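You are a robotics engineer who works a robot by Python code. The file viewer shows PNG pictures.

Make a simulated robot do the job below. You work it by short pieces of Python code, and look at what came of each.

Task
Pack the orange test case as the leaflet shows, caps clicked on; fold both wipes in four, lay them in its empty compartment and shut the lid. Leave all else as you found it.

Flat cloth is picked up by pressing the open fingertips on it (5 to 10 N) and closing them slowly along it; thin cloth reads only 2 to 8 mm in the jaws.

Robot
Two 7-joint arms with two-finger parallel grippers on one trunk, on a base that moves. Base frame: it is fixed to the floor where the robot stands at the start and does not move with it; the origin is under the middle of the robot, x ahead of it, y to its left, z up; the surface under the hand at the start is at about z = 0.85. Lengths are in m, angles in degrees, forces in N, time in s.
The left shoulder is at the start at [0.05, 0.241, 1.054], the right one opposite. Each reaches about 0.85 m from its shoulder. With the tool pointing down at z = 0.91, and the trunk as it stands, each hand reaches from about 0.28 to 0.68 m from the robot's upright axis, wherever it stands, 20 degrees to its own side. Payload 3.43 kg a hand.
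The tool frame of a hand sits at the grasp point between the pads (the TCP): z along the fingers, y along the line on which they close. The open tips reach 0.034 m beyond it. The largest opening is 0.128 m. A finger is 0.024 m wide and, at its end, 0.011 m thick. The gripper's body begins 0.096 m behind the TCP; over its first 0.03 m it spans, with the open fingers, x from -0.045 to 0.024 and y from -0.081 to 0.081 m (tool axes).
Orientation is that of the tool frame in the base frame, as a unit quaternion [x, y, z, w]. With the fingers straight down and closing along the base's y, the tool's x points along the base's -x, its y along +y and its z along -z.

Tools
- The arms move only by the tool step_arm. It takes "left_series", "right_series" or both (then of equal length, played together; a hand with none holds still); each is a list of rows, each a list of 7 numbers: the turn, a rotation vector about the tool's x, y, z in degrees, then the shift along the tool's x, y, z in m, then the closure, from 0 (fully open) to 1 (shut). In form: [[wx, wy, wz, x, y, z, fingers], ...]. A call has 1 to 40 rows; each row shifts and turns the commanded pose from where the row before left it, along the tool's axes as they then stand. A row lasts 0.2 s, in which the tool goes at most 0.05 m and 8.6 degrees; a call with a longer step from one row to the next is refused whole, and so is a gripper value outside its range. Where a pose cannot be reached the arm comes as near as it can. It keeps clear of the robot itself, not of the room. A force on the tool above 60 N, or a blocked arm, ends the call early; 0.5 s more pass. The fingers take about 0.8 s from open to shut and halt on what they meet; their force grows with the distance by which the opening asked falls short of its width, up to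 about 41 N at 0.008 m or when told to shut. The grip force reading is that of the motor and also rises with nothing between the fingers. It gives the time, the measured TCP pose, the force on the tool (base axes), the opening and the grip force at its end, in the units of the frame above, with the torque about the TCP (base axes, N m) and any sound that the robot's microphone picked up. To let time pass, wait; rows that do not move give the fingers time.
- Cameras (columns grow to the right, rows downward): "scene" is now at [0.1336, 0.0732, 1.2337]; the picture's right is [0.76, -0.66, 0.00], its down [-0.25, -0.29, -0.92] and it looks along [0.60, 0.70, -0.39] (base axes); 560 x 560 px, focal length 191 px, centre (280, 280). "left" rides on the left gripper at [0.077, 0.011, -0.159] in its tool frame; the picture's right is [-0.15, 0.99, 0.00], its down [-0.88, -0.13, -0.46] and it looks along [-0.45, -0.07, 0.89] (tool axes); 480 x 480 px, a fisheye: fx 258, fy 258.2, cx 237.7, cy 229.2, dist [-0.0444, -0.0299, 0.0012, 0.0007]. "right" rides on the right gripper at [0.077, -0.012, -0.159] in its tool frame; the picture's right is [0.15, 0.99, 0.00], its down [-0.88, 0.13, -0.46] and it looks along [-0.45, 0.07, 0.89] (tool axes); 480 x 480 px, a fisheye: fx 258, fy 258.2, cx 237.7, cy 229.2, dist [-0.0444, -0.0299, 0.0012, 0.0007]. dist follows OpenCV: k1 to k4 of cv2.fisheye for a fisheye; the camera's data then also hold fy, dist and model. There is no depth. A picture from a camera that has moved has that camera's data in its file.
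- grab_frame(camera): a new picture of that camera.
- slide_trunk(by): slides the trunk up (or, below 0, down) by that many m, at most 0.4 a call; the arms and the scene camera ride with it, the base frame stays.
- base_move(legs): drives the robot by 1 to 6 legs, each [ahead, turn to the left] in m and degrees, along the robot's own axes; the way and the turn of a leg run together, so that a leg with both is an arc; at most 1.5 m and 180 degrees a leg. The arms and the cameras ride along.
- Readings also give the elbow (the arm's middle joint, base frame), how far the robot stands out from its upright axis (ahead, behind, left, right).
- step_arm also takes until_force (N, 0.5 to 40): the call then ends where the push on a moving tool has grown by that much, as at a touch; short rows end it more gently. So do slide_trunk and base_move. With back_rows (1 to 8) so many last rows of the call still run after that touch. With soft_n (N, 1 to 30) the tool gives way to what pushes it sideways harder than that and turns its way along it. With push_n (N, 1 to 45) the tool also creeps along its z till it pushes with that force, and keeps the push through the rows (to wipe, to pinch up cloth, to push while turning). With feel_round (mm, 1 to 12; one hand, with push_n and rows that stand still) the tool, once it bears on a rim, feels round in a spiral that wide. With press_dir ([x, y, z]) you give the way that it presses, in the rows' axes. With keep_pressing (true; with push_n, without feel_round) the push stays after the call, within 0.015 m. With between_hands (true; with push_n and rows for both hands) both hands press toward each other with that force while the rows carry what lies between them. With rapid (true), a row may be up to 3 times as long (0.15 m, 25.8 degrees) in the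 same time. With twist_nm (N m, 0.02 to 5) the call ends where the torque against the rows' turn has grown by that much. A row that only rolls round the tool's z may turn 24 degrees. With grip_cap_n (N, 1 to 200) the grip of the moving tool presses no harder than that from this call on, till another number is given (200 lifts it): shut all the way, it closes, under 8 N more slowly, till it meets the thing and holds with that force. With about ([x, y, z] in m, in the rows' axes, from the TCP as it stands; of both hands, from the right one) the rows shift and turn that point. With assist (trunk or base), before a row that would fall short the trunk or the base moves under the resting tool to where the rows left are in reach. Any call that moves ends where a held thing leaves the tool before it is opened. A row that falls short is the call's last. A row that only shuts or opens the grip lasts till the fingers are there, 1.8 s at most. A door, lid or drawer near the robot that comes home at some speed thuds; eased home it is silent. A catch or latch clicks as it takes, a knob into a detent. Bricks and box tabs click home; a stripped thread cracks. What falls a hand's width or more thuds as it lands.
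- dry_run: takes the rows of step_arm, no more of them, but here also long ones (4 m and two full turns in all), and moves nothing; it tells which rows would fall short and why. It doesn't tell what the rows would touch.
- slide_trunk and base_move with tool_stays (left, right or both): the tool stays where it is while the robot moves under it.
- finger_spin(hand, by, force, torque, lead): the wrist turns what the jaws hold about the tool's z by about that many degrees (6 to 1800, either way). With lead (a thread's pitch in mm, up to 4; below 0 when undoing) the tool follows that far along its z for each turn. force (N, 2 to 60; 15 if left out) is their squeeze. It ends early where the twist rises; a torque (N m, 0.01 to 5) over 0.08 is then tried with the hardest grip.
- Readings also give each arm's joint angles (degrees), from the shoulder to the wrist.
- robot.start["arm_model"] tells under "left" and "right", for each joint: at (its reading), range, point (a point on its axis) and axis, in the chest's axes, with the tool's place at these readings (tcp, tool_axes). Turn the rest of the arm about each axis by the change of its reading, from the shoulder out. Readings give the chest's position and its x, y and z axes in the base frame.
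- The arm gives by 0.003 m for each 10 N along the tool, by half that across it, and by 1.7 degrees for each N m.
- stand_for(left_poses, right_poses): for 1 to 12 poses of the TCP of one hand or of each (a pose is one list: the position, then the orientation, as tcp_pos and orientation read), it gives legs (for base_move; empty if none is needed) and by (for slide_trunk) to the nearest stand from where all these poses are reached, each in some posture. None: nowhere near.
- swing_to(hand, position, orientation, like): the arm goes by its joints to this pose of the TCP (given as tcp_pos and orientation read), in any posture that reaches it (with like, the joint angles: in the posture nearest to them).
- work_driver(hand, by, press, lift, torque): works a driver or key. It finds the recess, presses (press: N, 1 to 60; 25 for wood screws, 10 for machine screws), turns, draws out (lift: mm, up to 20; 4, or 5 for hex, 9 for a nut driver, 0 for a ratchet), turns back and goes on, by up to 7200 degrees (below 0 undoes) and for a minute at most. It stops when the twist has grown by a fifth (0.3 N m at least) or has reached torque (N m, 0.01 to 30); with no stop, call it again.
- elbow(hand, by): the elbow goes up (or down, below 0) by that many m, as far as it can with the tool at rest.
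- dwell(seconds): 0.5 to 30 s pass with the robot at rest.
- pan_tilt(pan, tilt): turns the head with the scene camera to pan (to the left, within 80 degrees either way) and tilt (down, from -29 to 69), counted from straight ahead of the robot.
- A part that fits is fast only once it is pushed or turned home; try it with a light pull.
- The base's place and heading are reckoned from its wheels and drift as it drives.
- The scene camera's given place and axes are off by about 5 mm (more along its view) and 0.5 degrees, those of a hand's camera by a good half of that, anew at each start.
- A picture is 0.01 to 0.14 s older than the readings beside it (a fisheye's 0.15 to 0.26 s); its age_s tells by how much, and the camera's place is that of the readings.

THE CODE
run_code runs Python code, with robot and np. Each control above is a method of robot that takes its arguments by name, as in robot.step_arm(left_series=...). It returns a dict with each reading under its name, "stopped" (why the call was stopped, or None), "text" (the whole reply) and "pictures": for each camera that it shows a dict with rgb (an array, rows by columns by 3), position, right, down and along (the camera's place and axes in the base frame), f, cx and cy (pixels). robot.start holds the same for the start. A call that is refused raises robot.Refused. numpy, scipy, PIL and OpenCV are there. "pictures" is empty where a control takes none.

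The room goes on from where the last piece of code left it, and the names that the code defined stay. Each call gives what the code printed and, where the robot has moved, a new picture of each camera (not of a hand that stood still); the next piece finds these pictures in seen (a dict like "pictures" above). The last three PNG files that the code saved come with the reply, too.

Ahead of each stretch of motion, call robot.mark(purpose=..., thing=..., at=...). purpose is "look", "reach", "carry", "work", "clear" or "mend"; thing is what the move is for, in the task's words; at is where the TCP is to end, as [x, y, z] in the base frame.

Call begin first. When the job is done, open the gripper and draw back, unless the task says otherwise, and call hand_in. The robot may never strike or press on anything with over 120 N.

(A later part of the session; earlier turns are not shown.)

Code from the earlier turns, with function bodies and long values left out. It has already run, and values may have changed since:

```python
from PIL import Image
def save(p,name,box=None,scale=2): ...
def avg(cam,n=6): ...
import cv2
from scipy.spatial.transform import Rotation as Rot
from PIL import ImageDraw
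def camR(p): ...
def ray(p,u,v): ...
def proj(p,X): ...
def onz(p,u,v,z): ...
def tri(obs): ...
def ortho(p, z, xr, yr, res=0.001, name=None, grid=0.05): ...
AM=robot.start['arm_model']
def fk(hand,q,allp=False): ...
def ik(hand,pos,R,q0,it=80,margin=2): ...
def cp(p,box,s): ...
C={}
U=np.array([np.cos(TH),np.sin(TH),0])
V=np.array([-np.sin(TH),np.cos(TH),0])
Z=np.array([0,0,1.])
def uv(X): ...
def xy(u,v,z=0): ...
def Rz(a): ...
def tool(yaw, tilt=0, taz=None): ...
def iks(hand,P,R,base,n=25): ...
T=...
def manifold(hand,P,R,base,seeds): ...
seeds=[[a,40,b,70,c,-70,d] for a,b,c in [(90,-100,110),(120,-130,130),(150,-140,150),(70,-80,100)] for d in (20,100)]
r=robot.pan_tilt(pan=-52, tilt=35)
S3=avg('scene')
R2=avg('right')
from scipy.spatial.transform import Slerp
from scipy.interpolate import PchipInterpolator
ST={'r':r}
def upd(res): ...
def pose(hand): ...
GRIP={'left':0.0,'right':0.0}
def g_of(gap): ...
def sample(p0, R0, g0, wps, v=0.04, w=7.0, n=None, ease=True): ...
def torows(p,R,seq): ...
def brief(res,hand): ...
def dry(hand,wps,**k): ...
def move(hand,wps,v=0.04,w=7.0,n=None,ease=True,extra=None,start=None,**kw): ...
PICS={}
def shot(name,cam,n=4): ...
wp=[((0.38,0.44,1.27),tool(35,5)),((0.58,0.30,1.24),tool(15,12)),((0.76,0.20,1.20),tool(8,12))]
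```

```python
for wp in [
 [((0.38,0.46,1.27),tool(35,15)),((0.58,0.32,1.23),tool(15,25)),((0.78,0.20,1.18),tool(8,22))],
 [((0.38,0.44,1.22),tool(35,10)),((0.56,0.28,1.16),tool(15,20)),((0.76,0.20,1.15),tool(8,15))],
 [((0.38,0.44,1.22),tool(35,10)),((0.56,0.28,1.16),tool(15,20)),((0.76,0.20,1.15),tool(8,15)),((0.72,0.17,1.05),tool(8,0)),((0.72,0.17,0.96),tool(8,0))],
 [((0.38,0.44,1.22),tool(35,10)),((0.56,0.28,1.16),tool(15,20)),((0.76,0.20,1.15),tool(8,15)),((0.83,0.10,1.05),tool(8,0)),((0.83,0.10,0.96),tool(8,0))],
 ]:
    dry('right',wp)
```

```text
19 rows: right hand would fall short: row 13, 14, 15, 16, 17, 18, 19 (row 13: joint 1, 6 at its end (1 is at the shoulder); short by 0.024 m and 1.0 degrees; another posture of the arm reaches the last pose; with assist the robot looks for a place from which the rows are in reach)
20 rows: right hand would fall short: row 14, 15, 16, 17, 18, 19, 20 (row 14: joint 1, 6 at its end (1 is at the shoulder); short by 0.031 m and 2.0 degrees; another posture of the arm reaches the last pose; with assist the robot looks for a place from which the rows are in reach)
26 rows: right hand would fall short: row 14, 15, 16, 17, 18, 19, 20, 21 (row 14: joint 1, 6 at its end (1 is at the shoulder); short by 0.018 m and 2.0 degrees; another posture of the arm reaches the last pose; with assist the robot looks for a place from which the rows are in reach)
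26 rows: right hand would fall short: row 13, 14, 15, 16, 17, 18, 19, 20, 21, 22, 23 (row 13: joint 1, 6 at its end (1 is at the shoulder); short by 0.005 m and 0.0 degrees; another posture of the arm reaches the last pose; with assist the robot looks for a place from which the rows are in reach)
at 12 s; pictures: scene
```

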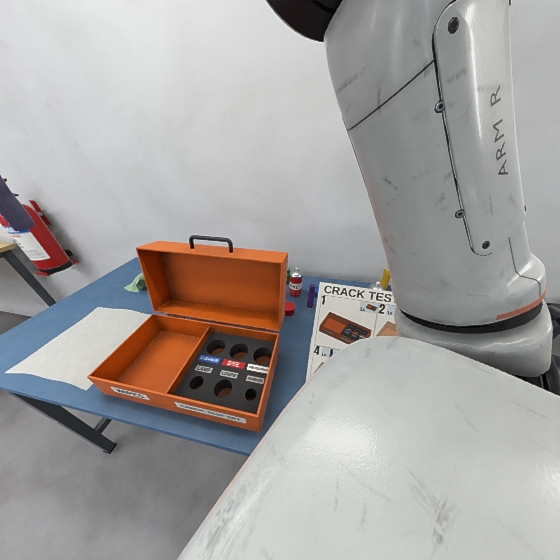

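```python
def ik_opt(hand,P,R,base,q0,it=25):
    # IK, then slide along the self-motion to widen the smallest joint margin
    bx,by,h,cz=base; Rb=Rz(h); p=Rb.T@(np.array(P)-[bx,by,cz]); Rr=Rb.T@R
    rg=np.array(AM[hand]['range']); q,e=ik(hand,p,Rr,q0,it=60,margin=0.5)
    if e>1e-3: return None
    def cost(q):
        m=np.minimum(q-rg[:,0],rg[:,1]-q); m=np.delete(m,3); return np.sum(np.exp(-m/8))
    st=10
    for i in range(it):
        pp,Rc,pts,ax=fk(hand,q,True); J=np.vstack([np.cross(ax,pp-pts).T,ax.T]); n=np.linalg.svd(J)[2][-1]
        best=None
        for sg in (1,-1):
            q2,e2=ik(hand,p,Rr,q+sg*st*n,it=10,margin=0.5)
            if e2<1e-3 and cost(q2)<cost(q)-1e-5 and (best is None or cost(q2)<cost(best)): best=q2
        if best is None:
            st/=2
            if st<2: break
        else: q=best
    return np.minimum(q-rg[:,0],rg[:,1]-q).min(),q,Rb@fk(hand,q,True)[2][3]+[bx,by,cz]
T={'white can':((0.71,0.17,0.96),tool(0)),'white up':((0.70,0.2,1.18),tool(0)),'blue can':((0.83,0.10,0.96),tool(-10)),'blue up':((0.78,0.12,1.18),tool(-10)),'red can':((0.82,0.41,0.96),tool(8)),'red up':((0.78,0.33,1.18),tool(8)),'bcap':((0.85,0.3,0.89),tool(8)),
'mid':((0.58,0.28,1.18),tool(8)),'hole w':((0.462,0.402,0.96),tool(8)),'hole w up':((0.462,0.402,1.12),tool(8)),'hole b':((0.443,0.545,0.96),tool(8)),'hole m':((0.356,0.387,0.96),tool(8)),'hole l':((0.337,0.53,0.96),tool(8)),'loupe':((0.92,0.46,0.91),tool(30,25))}
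for th,ua,va,cz in [(62.7,0.094,0.138,1.223),(75,0.092,0.09,1.2),(88,0.088,0.045,1.2)]:
    b=xy(ua,va); base=(b[0],b[1],th+8,cz); print('theta',th,b.round(3))
    for k,(Pp,Rr) in T.items():
        s=''
        for q0 in ([-20,130,10,80,125,-65,70],[-20,130,10,80,-55,65,-110]):
            o=ik_opt('right',Pp,Rr,base,q0)
            s+='  | none' if o is None else '  | %d %s z%.2f'%(o[0],o[1].round(0).astype(int).tolist(),o[2][2])
        print('  ',k,s)
```

```text
theta 62.7 [0.074 0.15  0.   ]
   white can   | 30 [60, 116, -78, 107, 98, -72, 61] z1.29  | 31 [60, 116, -77, 107, -82, 72, -119] z1.29
   white up   | 19 [34, 126, -30, 97, 121, -95, 59] z1.38  | 19 [34, 126, -30, 97, -59, 95, -121] z1.38
   blue can   | 37 [48, 110, -74, 73, 110, -71, 43] z1.29  | 35 [54, 109, -77, 73, -73, 73, -136] z1.28
   blue up   | 19 [33, 127, -40, 78, 120, -95, 47] z1.38  | 19 [33, 127, -40, 78, -60, 95, -133] z1.38
   red can   | 0 [-66, 132, 11, 43, 149, -68, 34] z1.29  | 0 [-66, 132, 11, 43, -31, 68, -147] z1.29
   red up   | 20 [-19, 124, 9, 62, 124, -94, 44] z1.38  | 20 [-19, 124, 9, 62, -56, 94, -136] z1.38
   bcap   | 0 [-66, 118, 9, 50, 144, -59, 26] z1.27  | 0 [-65, 120, 5, 49, -31, 58, -156] z1.27
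   mid   | 21 [24, 123, -8, 114, 126, -94, 79] z1.38  | 21 [24, 123, -8, 114, -54, 94, -101] z1.38
   hole w   | 19 [-46, 126, 31, 124, 100, -60, 117] z1.34  | 19 [-46, 126, 31, 124, -80, 60, -63] z1.34
   hole w up   | 24 [-30, 123, 45, 119, 119, -85, 111] z1.37  | 24 [-30, 123, 45, 119, -61, 85, -69] z1.37
   hole b   | 0 [-64, 146, 47, 94, 112, -62, 109] z1.33  | 0 [-64, 146, 47, 94, -68, 63, -71] z1.33
   hole m   | 8 [-54, 138, 44, 134, 96, -58, 143] z1.35  | 8 [-54, 138, 44, 134, -84, 58, -37] z1.35
   hole l   | none  | none
   loupe   | none  | none
theta 75 [0.079 0.102 0.   ]
   white can   | 17 [72, 129, -85, 109, 98, -77, 62] z1.26  | 17 [71, 129, -85, 109, -82, 77, -118] z1.26
   white up   | 13 [47, 134, -41, 95, 120, -101, 60] z1.35  | 13 [47, 134, -41, 95, -60, 101, -120] z1.35
   blue can   | 23 [59, 123, -87, 76, 112, -73, 43] z1.28  | 24 [63, 123, -87, 76, -70, 74, -137] z1.27
   blue up   | 12 [46, 135, -51, 76, 118, -101, 48] z1.35  | 12 [46, 135, -51, 76, -62, 101, -132] z1.35
   red can   | 16 [-50, 115, 10, 48, 132, -73, 40] z1.27  | 16 [-49, 117, 7, 48, -45, 72, -141] z1.28
   red up   | 18 [1, 125, -14, 61, 126, -96, 43] z1.37  | 19 [0, 126, -16, 61, -52, 95, -137] z1.38
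   bcap   | 39 [2, 91, -20, 55, 101, -75, 38] z1.20  | 30 [17, 90, -34, 55, -79, 76, -142] z1.20
   mid   | 16 [39, 130, -22, 113, 127, -98, 80] z1.36  | 16 [39, 130, -22, 113, -53, 98, -100] z1.36
   hole w   | 17 [-30, 112, 20, 126, 99, -69, 119] z1.30  | 17 [-30, 112, 20, 126, -81, 69, -61] z1.30
   hole w up   | 26 [-9, 119, 25, 118, 122, -88, 111] z1.36  | 26 [-9, 119, 25, 118, -58, 88, -69] z1.36
   hole b   | 10 [-54, 137, 37, 96, 115, -63, 109] z1.32  | 10 [-54, 137, 37, 96, -65, 63, -71] z1.32
   hole m   | 8 [-43, 127, 36, 136, 100, -62, 143] z1.33  | 8 [-44, 126, 38, 136, -80, 63, -37] z1.33
   hole l   | 3 [-60, 143, 49, 104, 110, -65, 129] z1.32  | 3 [-60, 143, 49, 104, -70, 65, -51] z1.32
   loupe   | none  | none
theta 88 [0.081 0.057 0.   ]
   white can   | 4 [41, 142, -91, 107, 124, -51, 48] z1.38  | 5 [36, 142, -91, 107, -52, 48, -135] z1.39
   white up   | 5 [59, 141, -51, 94, 116, -105, 60] z1.33  | 5 [59, 141, -51, 94, -64, 105, -120] z1.33
   blue can   | 14 [51, 132, -101, 73, 131, -63, 33] z1.32  | 14 [51, 132, -101, 73, -49, 63, -147] z1.32
   blue up   | 4 [58, 142, -60, 74, 112, -105, 47] z1.33  | 4 [58, 142, -60, 74, -68, 105, -133] z1.33
   red can   | 36 [-13, 100, -13, 47, 116, -79, 42] z1.25  | 34 [-13, 100, -12, 47, -64, 79, -138] z1.25
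   red up   | 18 [20, 127, -38, 60, 126, -97, 41] z1.37  | 19 [19, 127, -39, 60, -52, 96, -139] z1.37
   bcap   | 44 [59, 102, -91, 52, 116, -69, 33] z1.22  | 26 [73, 102, -99, 52, -71, 72, -145] z1.21
   mid   | 11 [55, 136, -36, 113, 124, -103, 81] z1.34  | 11 [55, 136, -36, 112, -56, 103, -99] z1.34
   hole w   | 16 [17, 107, -27, 127, 97, -73, 118] z1.28  | 16 [17, 107, -27, 127, -83, 73, -62] z1.28
   hole w up   | 25 [19, 119, -6, 119, 121, -90, 110] z1.35  | 25 [19, 120, -6, 119, -58, 89, -70] z1.35
   hole b   | 22 [-43, 123, 24, 97, 113, -65, 110] z1.32  | 22 [-43, 123, 24, 97, -67, 65, -70] z1.32
   hole m   | 6 [-26, 112, 18, 138, 97, -69, 143] z1.30  | 6 [-27, 111, 20, 138, -84, 70, -37] z1.30
   hole l   | 15 [-50, 131, 36, 106, 110, -63, 128] z1.32  | 15 [-50, 131, 36, 106, -70, 63, -52] z1.32
   loupe   | 33 [50, 84, -62, 36, 89, -56, 20] z1.17  | 11 [53, 84, -66, 36, -90, 56, -160] z1.18
at 12 s; pictures: none, as the robot has not moved
```

```python
def orthoUV(p,z,ur,vr,res=0.001,name=None,grid=0.05):
    us=np.arange(ur[1],ur[0],-res); vs=np.arange(vr[1],vr[0],-res)
    Vv,Uu=np.meshgrid(vs,us); W=Uu[...,None]*U+Vv[...,None]*V+z*Z
    q=proj(p,W).astype(np.float32)
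    I=Image.fromarray(cv2.remap(p['rgb'],q[...,0],q[...,1],cv2.INTER_CUBIC)); d=ImageDraw.Draw(I,'RGBA')
    if grid:
        for g in np.arange(np.ceil(ur[0]/grid)*grid,ur[1],grid):
            y=(ur[1]-g)/res; d.line([(0,y),(I.width,y)],fill=(255,255,0,60)); d.text((2,y),'%.2f'%g,fill=(255,255,0,255))
        for g in np.arange(np.ceil(vr[0]/grid)*grid,vr[1],grid):
            x=(vr[1]-g)/res; d.line([(x,0),(x,I.height)],fill=(255,255,0,60)); d.text((x+2,2),'%.2f'%g,fill=(255,255,0,255))
    if name: I.save(name)
    return I
orthoUV(R2,0.853,(-0.2,0.7),(-0.1,0.9),0.001,'a.png')
orthoUV(S3,0.853,(0.2,1.05),(0.0,1.2),0.0011,'b.png')
for k in C: print(k,uv(C[k]).round(3))
```

```text
rimFR [0.356 0.297 0.938]
rimFL [0.356 0.73  0.929]
rimBR [0.571 0.3   0.937]
rimBL [0.573 0.731 0.932]
botFR [0.355 0.299 0.857]
lidTL [0.625 0.738 1.143]
divF [0.363 0.52  0.926]
hLoupe [0.407 0.406 0.901]
hLamp [0.407 0.478 0.902]
hRed [0.514 0.406 0.901]
hBlue [0.515 0.478 0.902]
handleR [0.659 0.458 1.145]
handleL [0.662 0.582 1.143]
handleTR [0.669 0.464 1.174]
at 12 s; pictures: a.png, b.png
```

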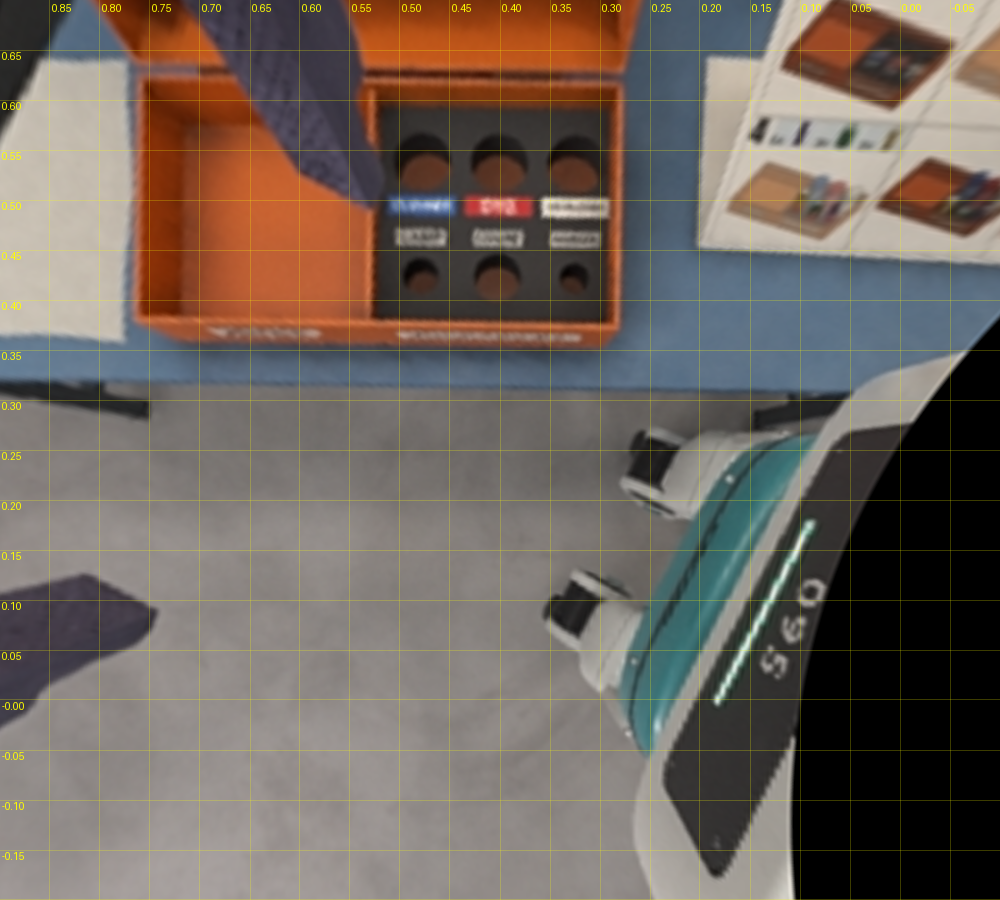

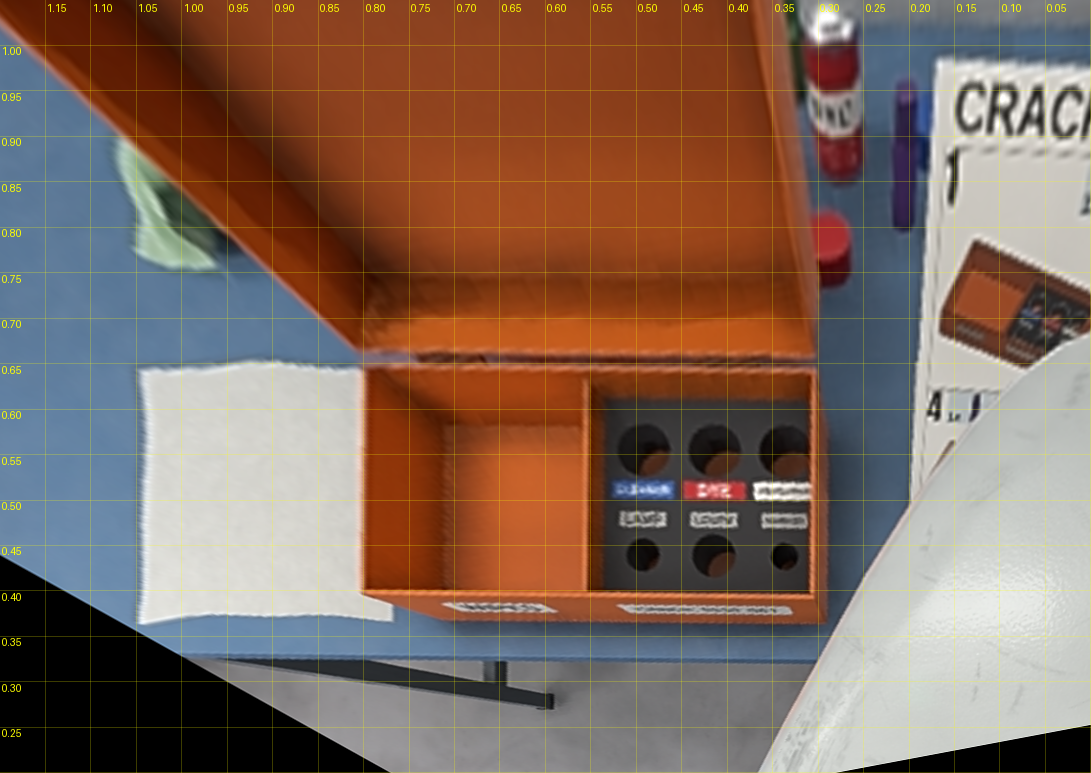

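```python
robot.mark(purpose="reach", thing="cans behind the leaflet", at=[0.05,0.46,1.374])
r=upd(robot.base_move(legs=[[-0.02,12.0],[-0.055,6.5]])); brief(r,'right'); print(r['robot x, y, heading'])
def curbase():
    s=ST['r']; c=s['chest position']; a=s['chest axes'][0]; return (c[0],c[1],np.degrees(np.arctan2(a[1],a[0])),c[2])
print(curbase(),s_:=ST['r']['chest axes'])
```

```text
right t 14.5 pos [0.0548, 0.4475, 1.3739] uv [0.1165 0.4355 1.3739] F [1.7, 0.1, -0.8] T [-0.16, 0.08, -0.03] gap 0.1282 gf 0.0 
   q [152.5, -4.2, -115.9, 52.3, 155.8, -109.4, 53.3] el [0.269, 0.271, 1.492] chest [0.0654, 0.0747, 1.2234] stopped None
[0.0691, 0.0745, 89.0]
(0.0654, 0.0747, np.float64(89.12908413452324), 1.2234) [[0.0152, 0.9999, -0.0006], [-0.9999, 0.0152, 0.0001], [0.0001, 0.0006, 1.0]]
at 15 s; pictures: scene, right, left
```

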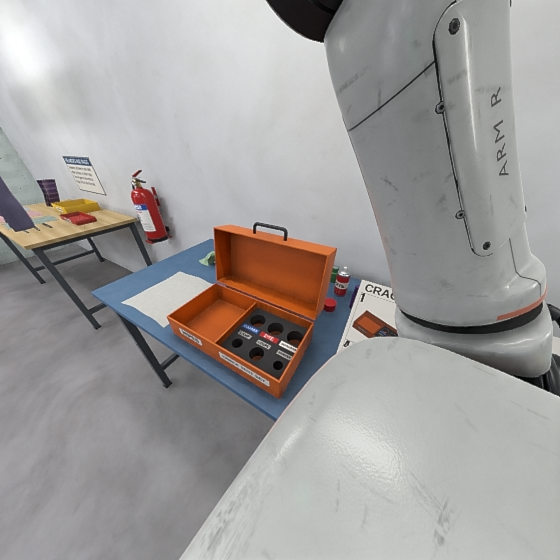

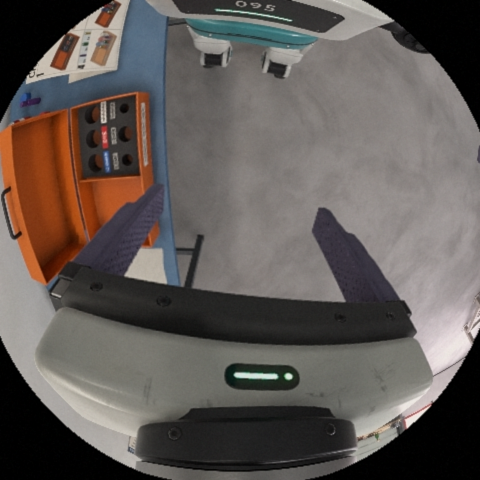

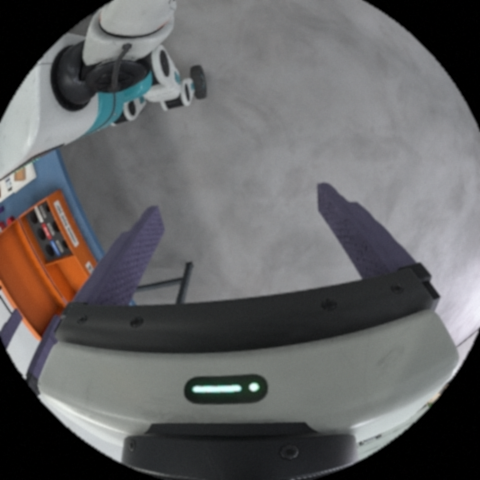

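```python
R3=shot('R3','right'); S4=shot('S4','scene')
base=curbase(); q0=np.array(ST['r']['right_joint angles'])
def world(hand,q,base):
    p,R,pts,ax=fk(hand,q,True); Rb=Rz(base[2]); o=np.array([base[0],base[1],base[3]])
    return Rb@p+o,Rb@R,pts@Rb.T+o
for P_,R_ in [(xy(0.78,0.10,1.24),tool(8,15)),(xy(0.55,0.36,1.24),tool(8,10)),(xy(0.72,0.2,1.24),tool(8,15))]:
    o=ik_opt('right',P_,R_,base,[20,130,-30,80,125,-85,60]); print(o)
    for t in np.linspace(0,1,9):
        p,R,pts=world('right',q0+(o[1]-q0)*t,base); print('  ',uv(p).round(2),'el',uv(pts[3]).round(2),'wr',uv(pts[5]).round(2))
```

```text
(np.float64(14.050591590675964), array([ 52.30018967, 132.94940841, -39.86550309,  87.77818632,
       103.51968726, -99.98014076,  48.48351043]), array([ 0.54073948, -0.03283339,  1.35891429]))
   [0.12 0.44 1.37] el [0.3  0.23 1.49] wr [0.12 0.43 1.61]
   [0.19 0.47 1.36] el [0.4  0.27 1.45] wr [0.25 0.49 1.59]
   [0.28 0.5  1.32] el [0.49 0.28 1.39] wr [0.39 0.52 1.53]
   [0.39 0.5  1.27] el [0.56 0.25 1.32] wr [0.53 0.51 1.45]
   [0.49 0.48 1.2 ] el [0.61 0.18 1.26] wr [0.65 0.45 1.38]
   [0.6  0.41 1.15] el [0.63 0.09 1.23] wr [0.73 0.36 1.33]
   [0.69 0.31 1.13] el [0.62 0.   1.24] wr [0.78 0.24 1.34]
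   [0.75 0.2  1.16] el [ 0.59 -0.07  1.29] wr [0.77 0.15 1.39]
   [0.78 0.1  1.24] el [ 0.53 -0.11  1.36] wr [0.72 0.1  1.47]
(np.float64(16.212607221703976), array([ -2.36612746, 129.20546344,  20.76510557, 100.45405114,
       122.07687995, -98.78739278, 101.09511028]), array([0.54352174, 0.14444125, 1.42384898]))
   [0.12 0.44 1.37] el [0.3  0.23 1.49] wr [0.12 0.43 1.61]
   [0.16 0.45 1.34] el [0.4  0.29 1.43] wr [0.24 0.51 1.56]
   [0.23 0.47 1.31] el [0.49 0.31 1.34] wr [0.37 0.55 1.48]
   [0.33 0.48 1.26] el [0.56 0.27 1.25] wr [0.52 0.53 1.39]
   [0.43 0.46 1.21] el [0.61 0.19 1.2 ] wr [0.63 0.46 1.32]
   [0.52 0.4  1.18] el [0.63 0.1  1.2 ] wr [0.7  0.36 1.32]
   [0.58 0.35 1.19] el [0.63 0.03 1.26] wr [0.7  0.29 1.38]
   [0.59 0.33 1.22] el [0.6  0.02 1.34] wr [0.63 0.3  1.45]
   [0.55 0.36 1.24] el [0.56 0.07 1.42] wr [0.51 0.36 1.47]
(np.float64(16.72092650924762), array([ 38.51622658, 130.27907349, -25.9038428 ,  96.88648322,
       109.41496635, -98.17472394,  67.19146364]), array([0.54791159, 0.01078881, 1.38614122]))
   [0.12 0.44 1.37] el [0.3  0.23 1.49] wr [0.12 0.43 1.61]
   [0.18 0.46 1.35] el [0.4  0.28 1.45] wr [0.24 0.5  1.57]
   [0.26 0.49 1.31] el [0.49 0.29 1.38] wr [0.38 0.53 1.51]
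   [0.35 0.49 1.26] el [0.56 0.26 1.3 ] wr [0.51 0.52 1.43]
   [0.45 0.47 1.2 ] el [0.61 0.19 1.24] wr [0.62 0.47 1.36]
   [0.55 0.42 1.15] el [0.63 0.1  1.22] wr [0.7  0.37 1.33]
   [0.63 0.34 1.14] el [0.62 0.02 1.24] wr [0.73 0.28 1.34]
   [0.69 0.25 1.17] el [ 0.59 -0.05  1.3 ] wr [0.72 0.21 1.4 ]
   [0.72 0.2  1.24] el [ 0.54 -0.07  1.39] wr [0.66 0.2  1.47]
at 15 s; pictures: none, as the robot has not moved
```

```python
P_,R_=xy(0.47,0.38,1.25),tool(8,10)
o=ik_opt('right',P_,R_,base,[0,130,20,100,125,-95,100]); print(o)
for t in np.linspace(0,1,9):
    p,R,pts=world('right',q0+(o[1]-q0)*t,base); print('  ',uv(p).round(2),'el',uv(pts[3]).round(2),'wr',uv(pts[5]).round(2))
robot.mark(purpose="reach", thing="white can", at=P_.tolist())
try:
    r=upd(robot.swing_to(hand='right',position=P_.tolist(),orientation=Rot.from_matrix(R_).as_quat().tolist(),like=o[1].tolist())); brief(r,'right')
    R4=shot('R4','right'); save(R4,'a.png',None,2.3)
except robot.Refused as e: print('refused',e)
```

```text
(np.float64(13.916144823338314), array([ -13.38431579,  132.6774026 ,   38.74375596,  102.56045729,
        125.85082785, -101.08385518,  115.00966951]), array([0.52780302, 0.18363255, 1.43312821]))
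   [0.12 0.44 1.37] el [0.3  0.23 1.49] wr [0.12 0.43 1.61]
   [0.15 0.45 1.34] el [0.41 0.3  1.43] wr [0.24 0.51 1.55]
   [0.23 0.47 1.31] el [0.5  0.31 1.33] wr [0.38 0.55 1.47]
   [0.33 0.47 1.27] el [0.57 0.26 1.24] wr [0.53 0.52 1.38]
   [0.44 0.44 1.23] el [0.61 0.18 1.19] wr [0.65 0.44 1.33]
   [0.52 0.39 1.21] el [0.63 0.08 1.2 ] wr [0.71 0.34 1.34]
   [0.56 0.34 1.23] el [0.62 0.03 1.27] wr [0.68 0.28 1.42]
   [0.54 0.34 1.25] el [0.59 0.04 1.36] wr [0.58 0.31 1.48]
   [0.47 0.38 1.25] el [0.55 0.11 1.43] wr [0.43 0.38 1.48]
refused it found no way there; nothing moved
at 15 s; pictures: scene
```

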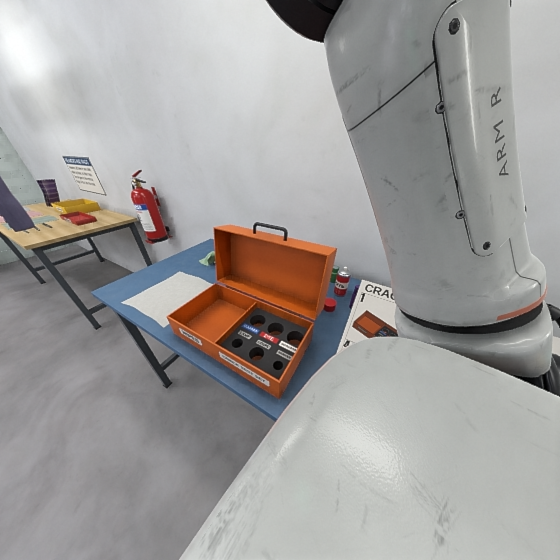

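```python
cands=[]
for u_,v_,z_,yaw,tl in [(0.45,0.42,1.22,8,0),(0.45,0.42,1.22,8,15),(0.45,0.45,1.20,20,10),(0.42,0.45,1.2,8,0),(0.5,0.35,1.2,8,10)]:
    P_,R_=xy(u_,v_,z_),tool(yaw,tl)
    o=ik_opt('right',P_,R_,base,[0,130,20,100,125,-95,100])
    W=[world('right',q0+(o[1]-q0)*t,base) for t in np.linspace(0,1,21)]
    a=W[0][0]; d=(P_-a)/np.linalg.norm(P_-a)
    print(u_,v_,z_,yaw,tl,o[1].round(0),'minz',min(w[0][2] for w in W).round(3),'maxu',max(uv(w[0])[0] for w in W).round(2),'off',max(np.linalg.norm(np.cross(w[0]-a,d)) for w in W).round(2),'tilt',max(np.degrees(np.arccos(-w[1][2,2])) for w in W).round(0))
    cands.append((P_,R_,o[1]))
for wp in ([((0.30,0.46,1.24),tool(50,0)),(xy(0.47,0.40,1.15),tool(8,0))],[((0.25,0.46,1.2),tool(50,0)),(xy(0.47,0.40,1.08),tool(8,0)),(xy(0.52,0.25,1.13),tool(8,10)),(xy(0.7,0.15,1.15),tool(8,10))]):
    dry('right',wp)
```

```text
code20:8: RuntimeWarning: invalid value encountered in arccos
  print(u_,v_,z_,yaw,tl,o[1].round(0),'minz',min(w[0][2] for w in W).round(3),'maxu',max(uv(w[0])[0] for w in W).round(2),'off',max(np.linalg.norm(np.cross(w[0]-a,d)) for w in W).round(2),'tilt',max(np.degrees(np.arccos(-w[1][2,2])) for w in W).round(0))
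0.45 0.42 1.22 8 0 [-26. 130.  47.  97. 127. -97. 115.] minz 1.191 maxu 0.57 off 0.07 tilt 70.0
0.45 0.42 1.22 8 15 [ -28.  135.   51.  102.  118. -101.  123.] minz 1.182 maxu 0.58 off 0.09 tilt 64.0
0.45 0.45 1.2 20 10 [-34. 133.  53.  98. 116. -97. 109.] minz 1.167 maxu 0.59 off 0.11 tilt 66.0
0.42 0.45 1.2 8 0 [-37. 133.  56.  95. 124. -96. 120.] minz 1.181 maxu 0.58 off 0.12 tilt 71.0
0.5 0.35 1.2 8 10 [ -4. 127.  24. 113. 122. -95. 113.] minz 1.179 maxu 0.54 off 0.08 tilt 59.0
14 rows: every row is in reach
24 rows: right hand would fall short: row 18, 19, 20, 21, 22, 23, 24 (row 18: joint 6 at its end (1 is at the shoulder); short by 0.036 m and 2.0 degrees; another posture of the arm reaches the last pose; with assist the robot looks for a place from which the rows are in reach)
at 15 s; pictures: scene
```

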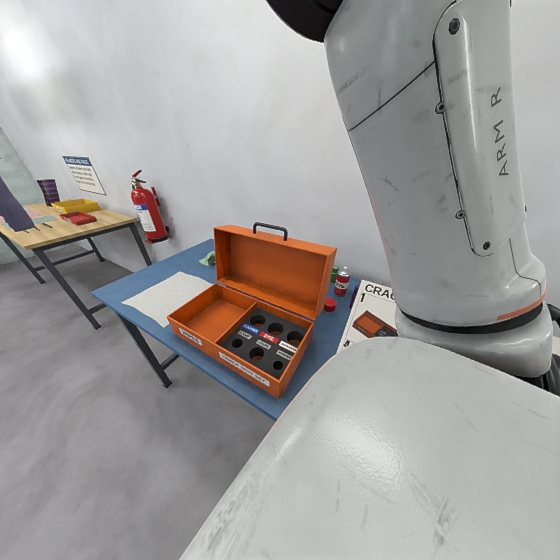

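```python
for i in (4,0,3):
    P_,R_,ql=cands[i]
    robot.mark(purpose="reach", thing="white can", at=P_.tolist())
    try:
        r=upd(robot.swing_to(hand='right',position=P_.tolist(),orientation=Rot.from_matrix(R_).as_quat().tolist(),like=ql.tolist())); brief(r,'right')
        R4=shot('R4','right'); save(R4,'a.png',None,2.3); break
    except robot.Refused as e: print(i,'refused',e)
```

```text
right t 20.2 pos [0.4466, 0.416, 1.2] uv [0.5001 0.3498 1.2   ] F [-0.4, -0.5, -2.5] T [-0.05, -0.25, 0.14] gap 0.1282 gf 0.1 
   q [-3.1, 127.6, 23.3, 113.0, 122.3, -94.1, 112.8] el [0.549, 0.146, 1.418] chest [0.0654, 0.074, 1.2238] stopped None
at 20 s; pictures: scene, right, a.png
```

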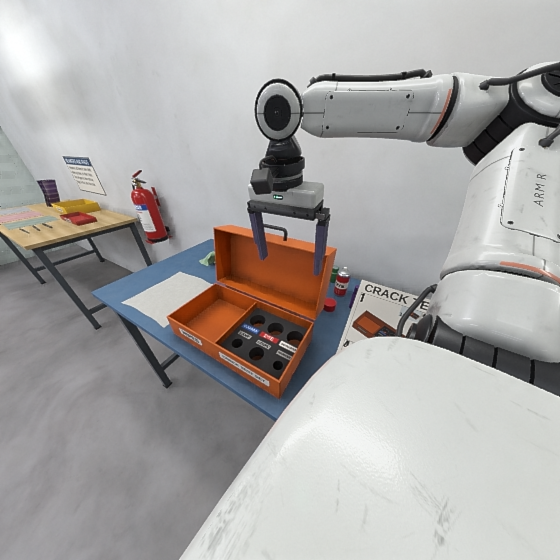

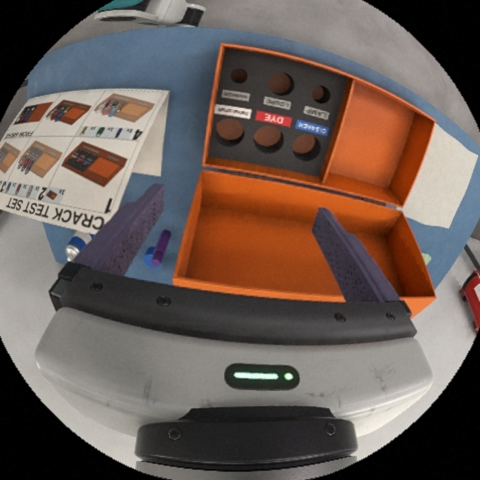

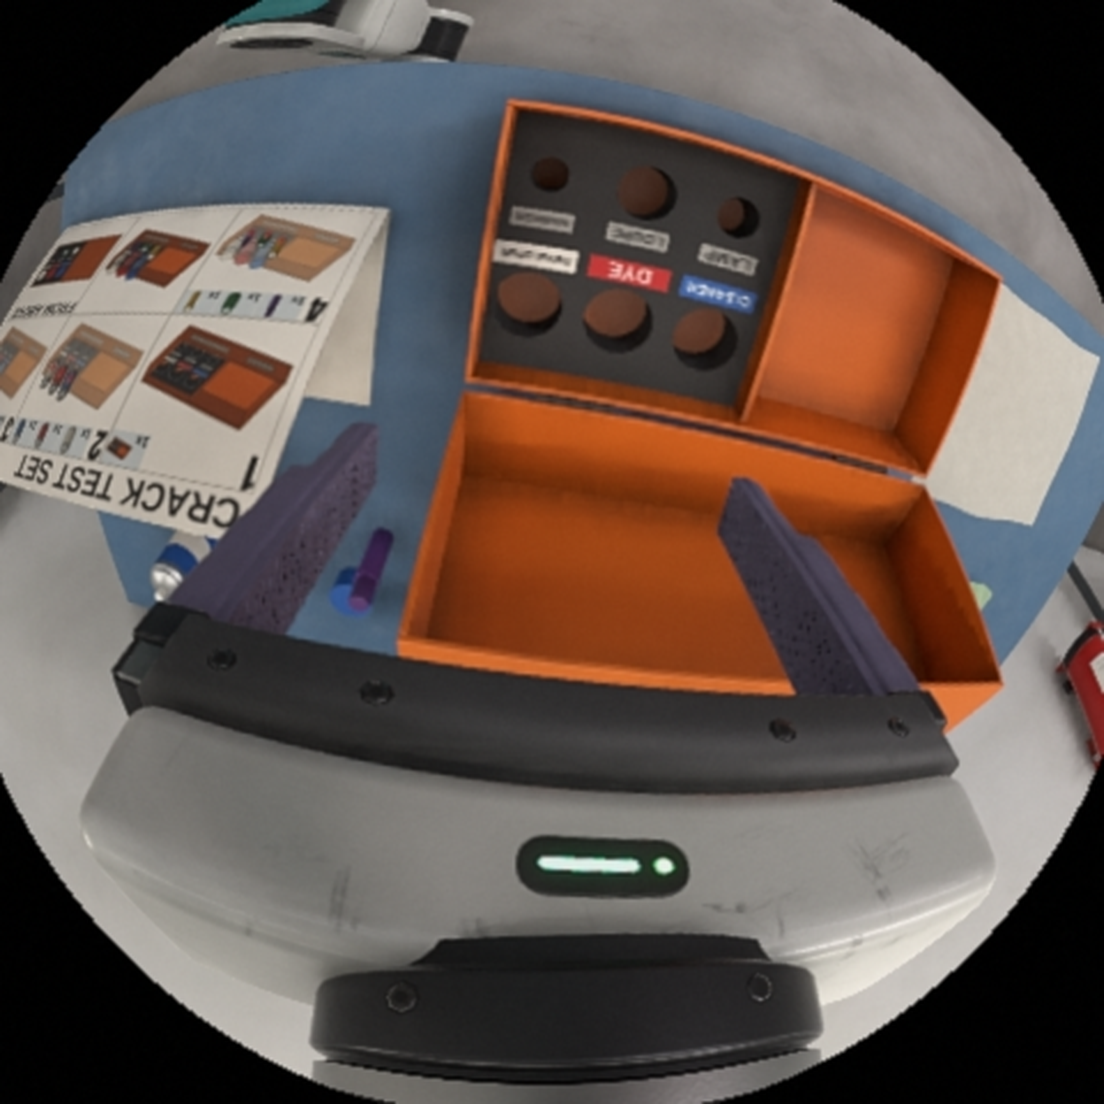

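```python
wp=[(xy(0.63,0.21,1.205),tool(8,8)),(xy(0.79,0.14,1.18),tool(8,4))]
d=dry('right',wp)
if 'every row' in d['text']:
    robot.mark(purpose="reach", thing="white can", at=wp[-1][0].tolist())
    move('right',wp); R5=shot('R5','right'); save(R5,'a.png',None,2.3)
```

```text
11 rows: every row is in reach
right t 23.0 pos [0.7622, 0.2486, 1.18] uv [0.7894 0.1401 1.18  ] F [-0.6, 1.4, -1.1] T [-0.34, -0.1, 0.06] gap 0.1282 gf 0.1 
   q [47.3, 122.6, -41.9, 79.3, 106.5, -100.8, 49.0] el [0.574, 0.012, 1.34] chest [0.0654, 0.074, 1.2231] stopped None
   >> right joints allow a turn about the tool's z of: [140.0, -220.0]
   err mm [-0.6  0.   0. ] deg [-0.05 -0.02 -0.08]
at 23 s; pictures: scene, right, a.png
```

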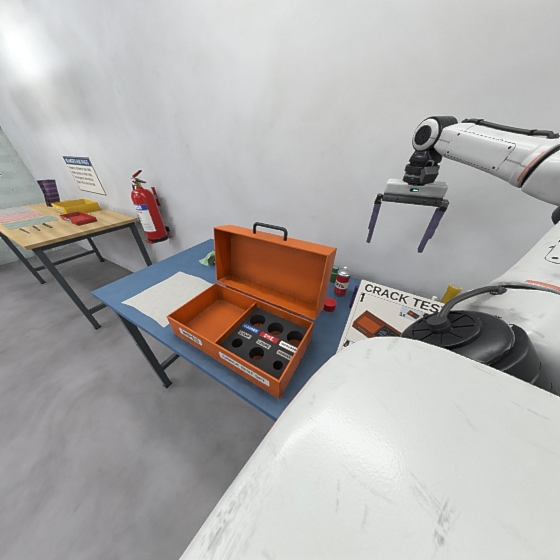

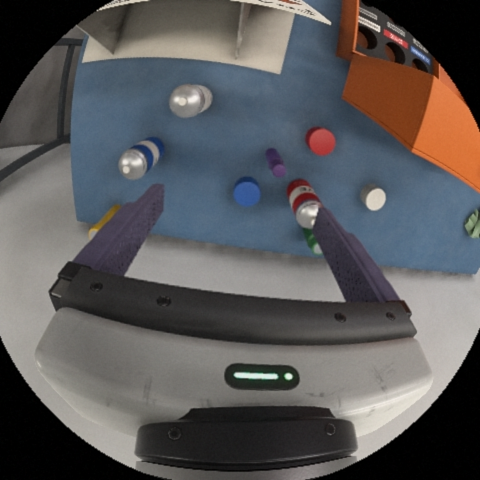

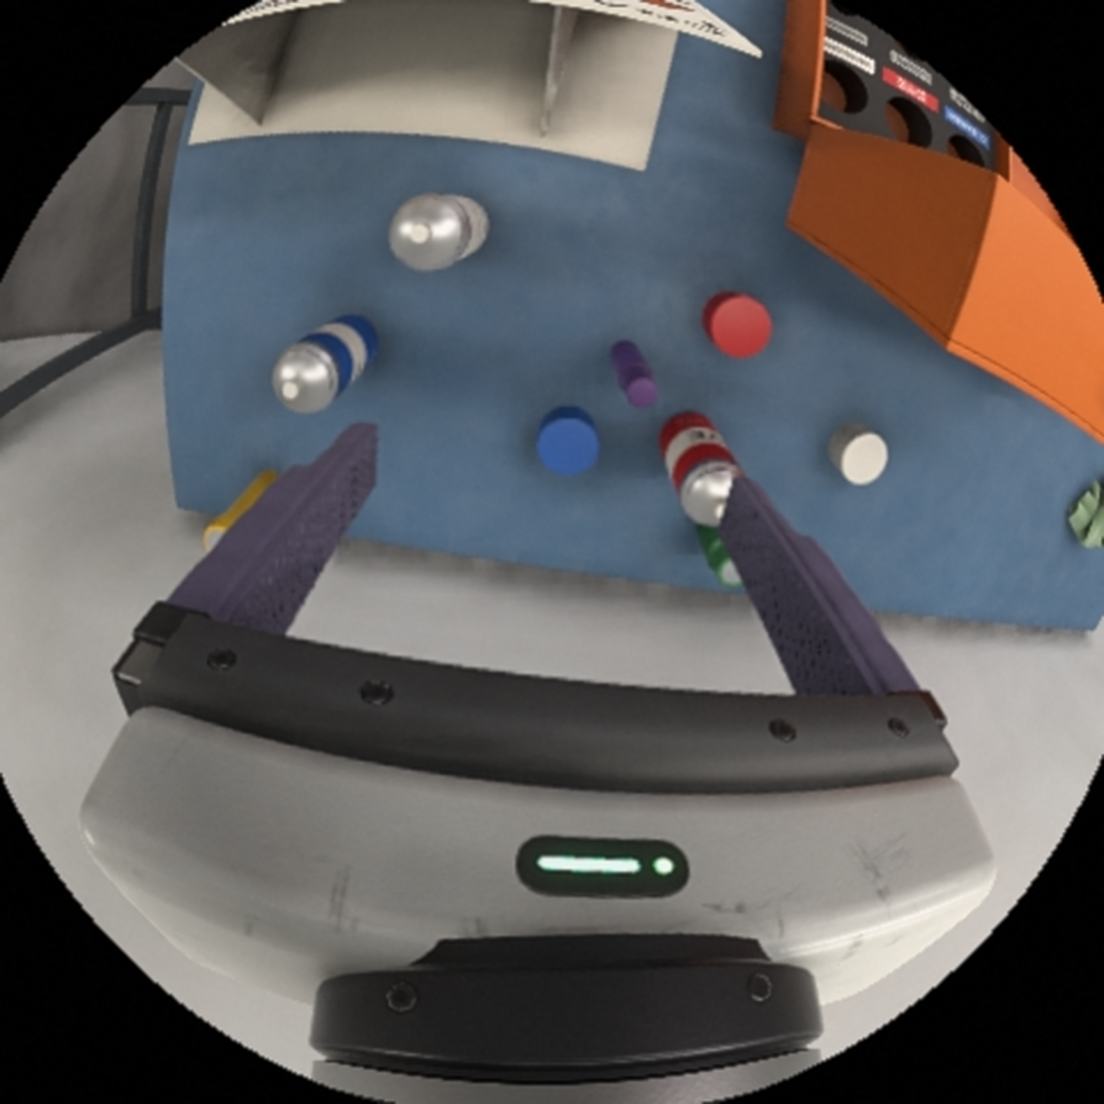

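```python
orthoUV(R5,0.853,(0.55,1.15),(-0.3,0.65),0.0008,'a.png')
save(R5,'b.png',(80,70,240,250),6)
save(R5,'c.png',(225,115,395,265),6)
```

```text
at 23 s; pictures: a.png, b.png, c.png
```

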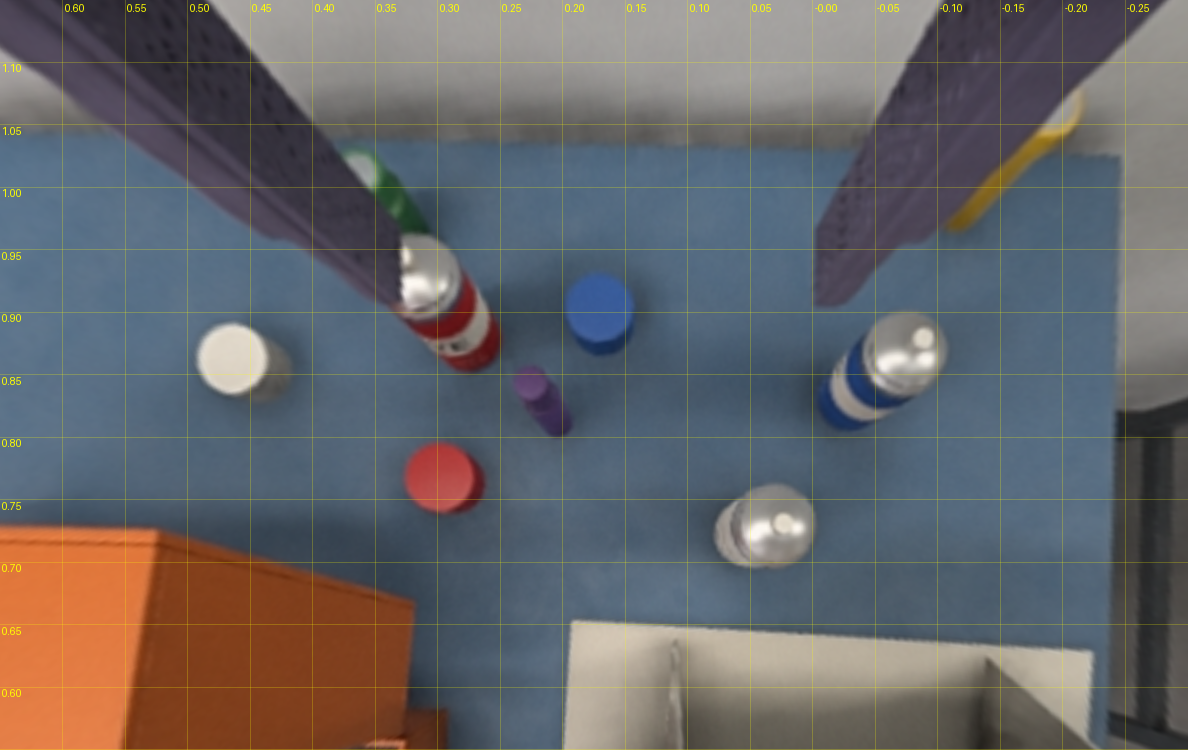

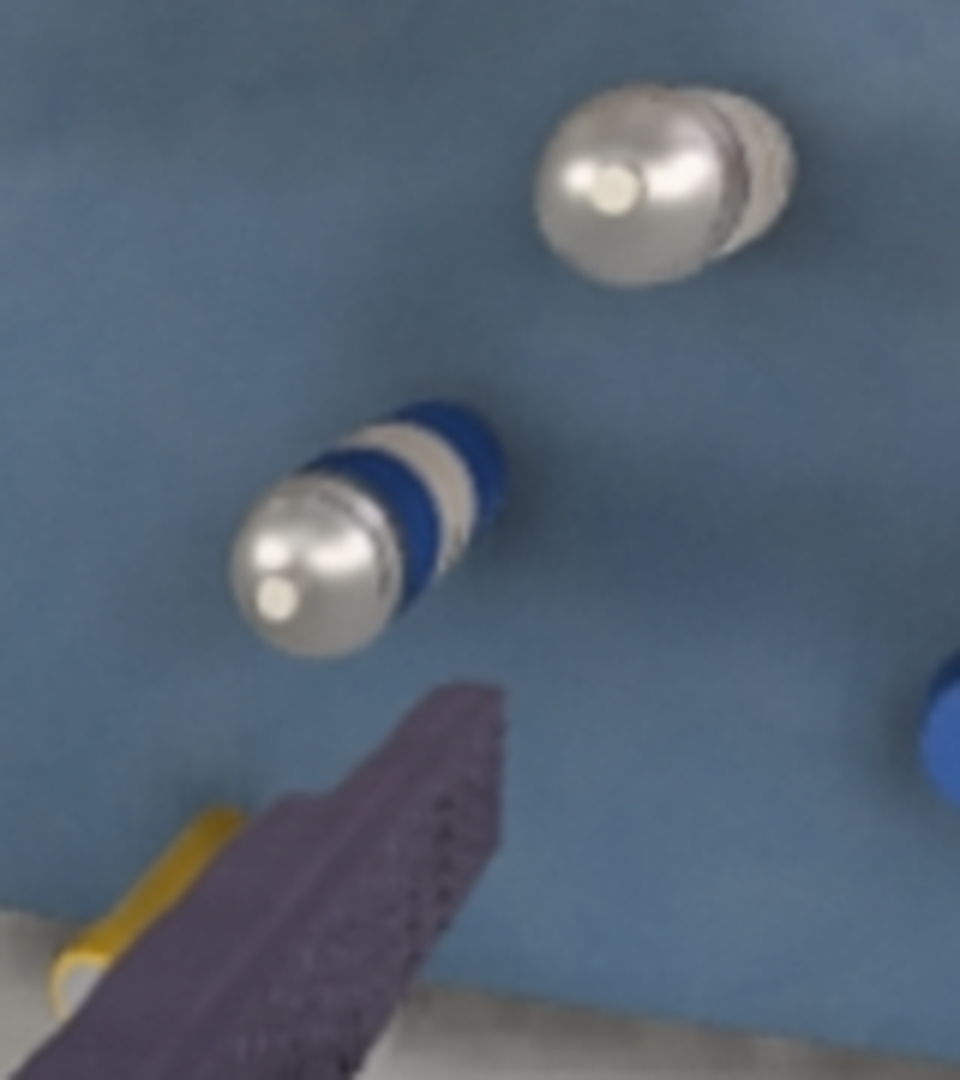

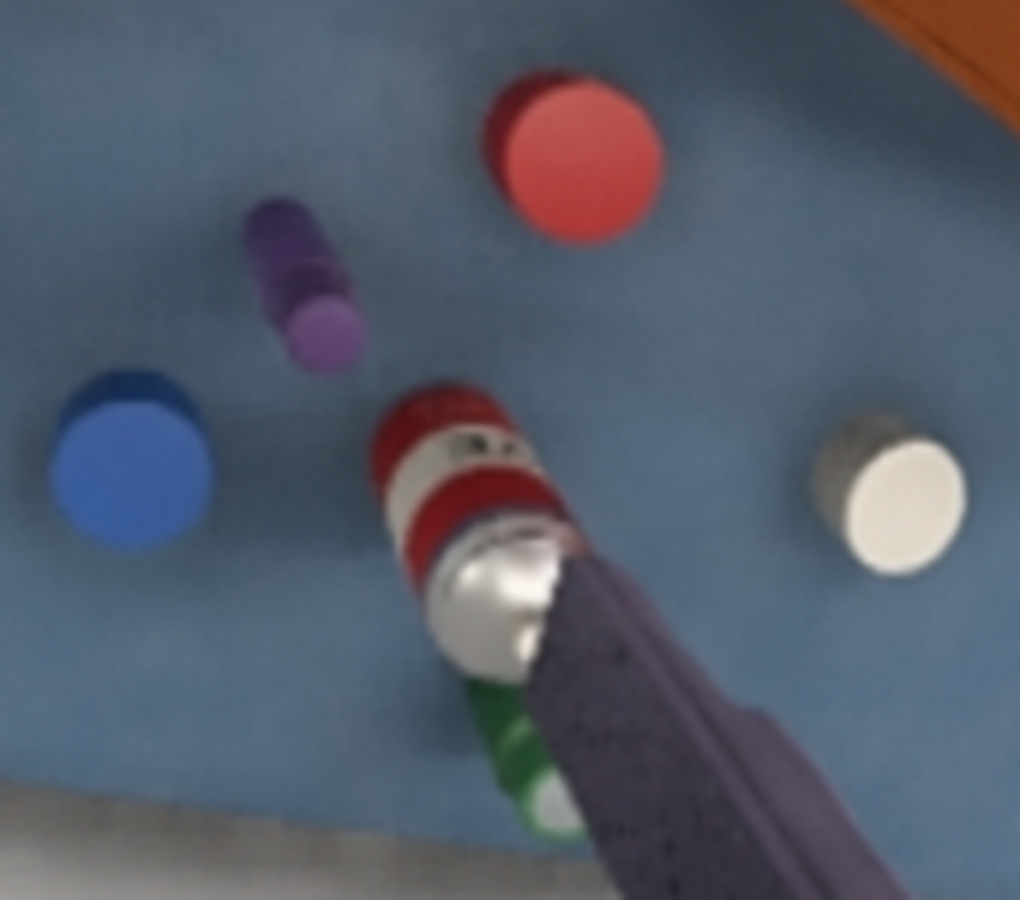

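```python
S5=shot('S5','scene')
save(S5,'a.png',(350,110,480,320),5)
save(R5,'b.png',(270,0,470,180),5)
save(R3,'c.png',(0,0,180,200),5)
print(uv(R5['position']),uv(R4['position']),uv(R3['position']))
```

```text
[0.70093161 0.12940857 1.3345    ] [0.39620316 0.33804905 1.3443    ] [0.11577636 0.35746588 1.534     ]
at 23 s; pictures: a.png, b.png, c.png
```

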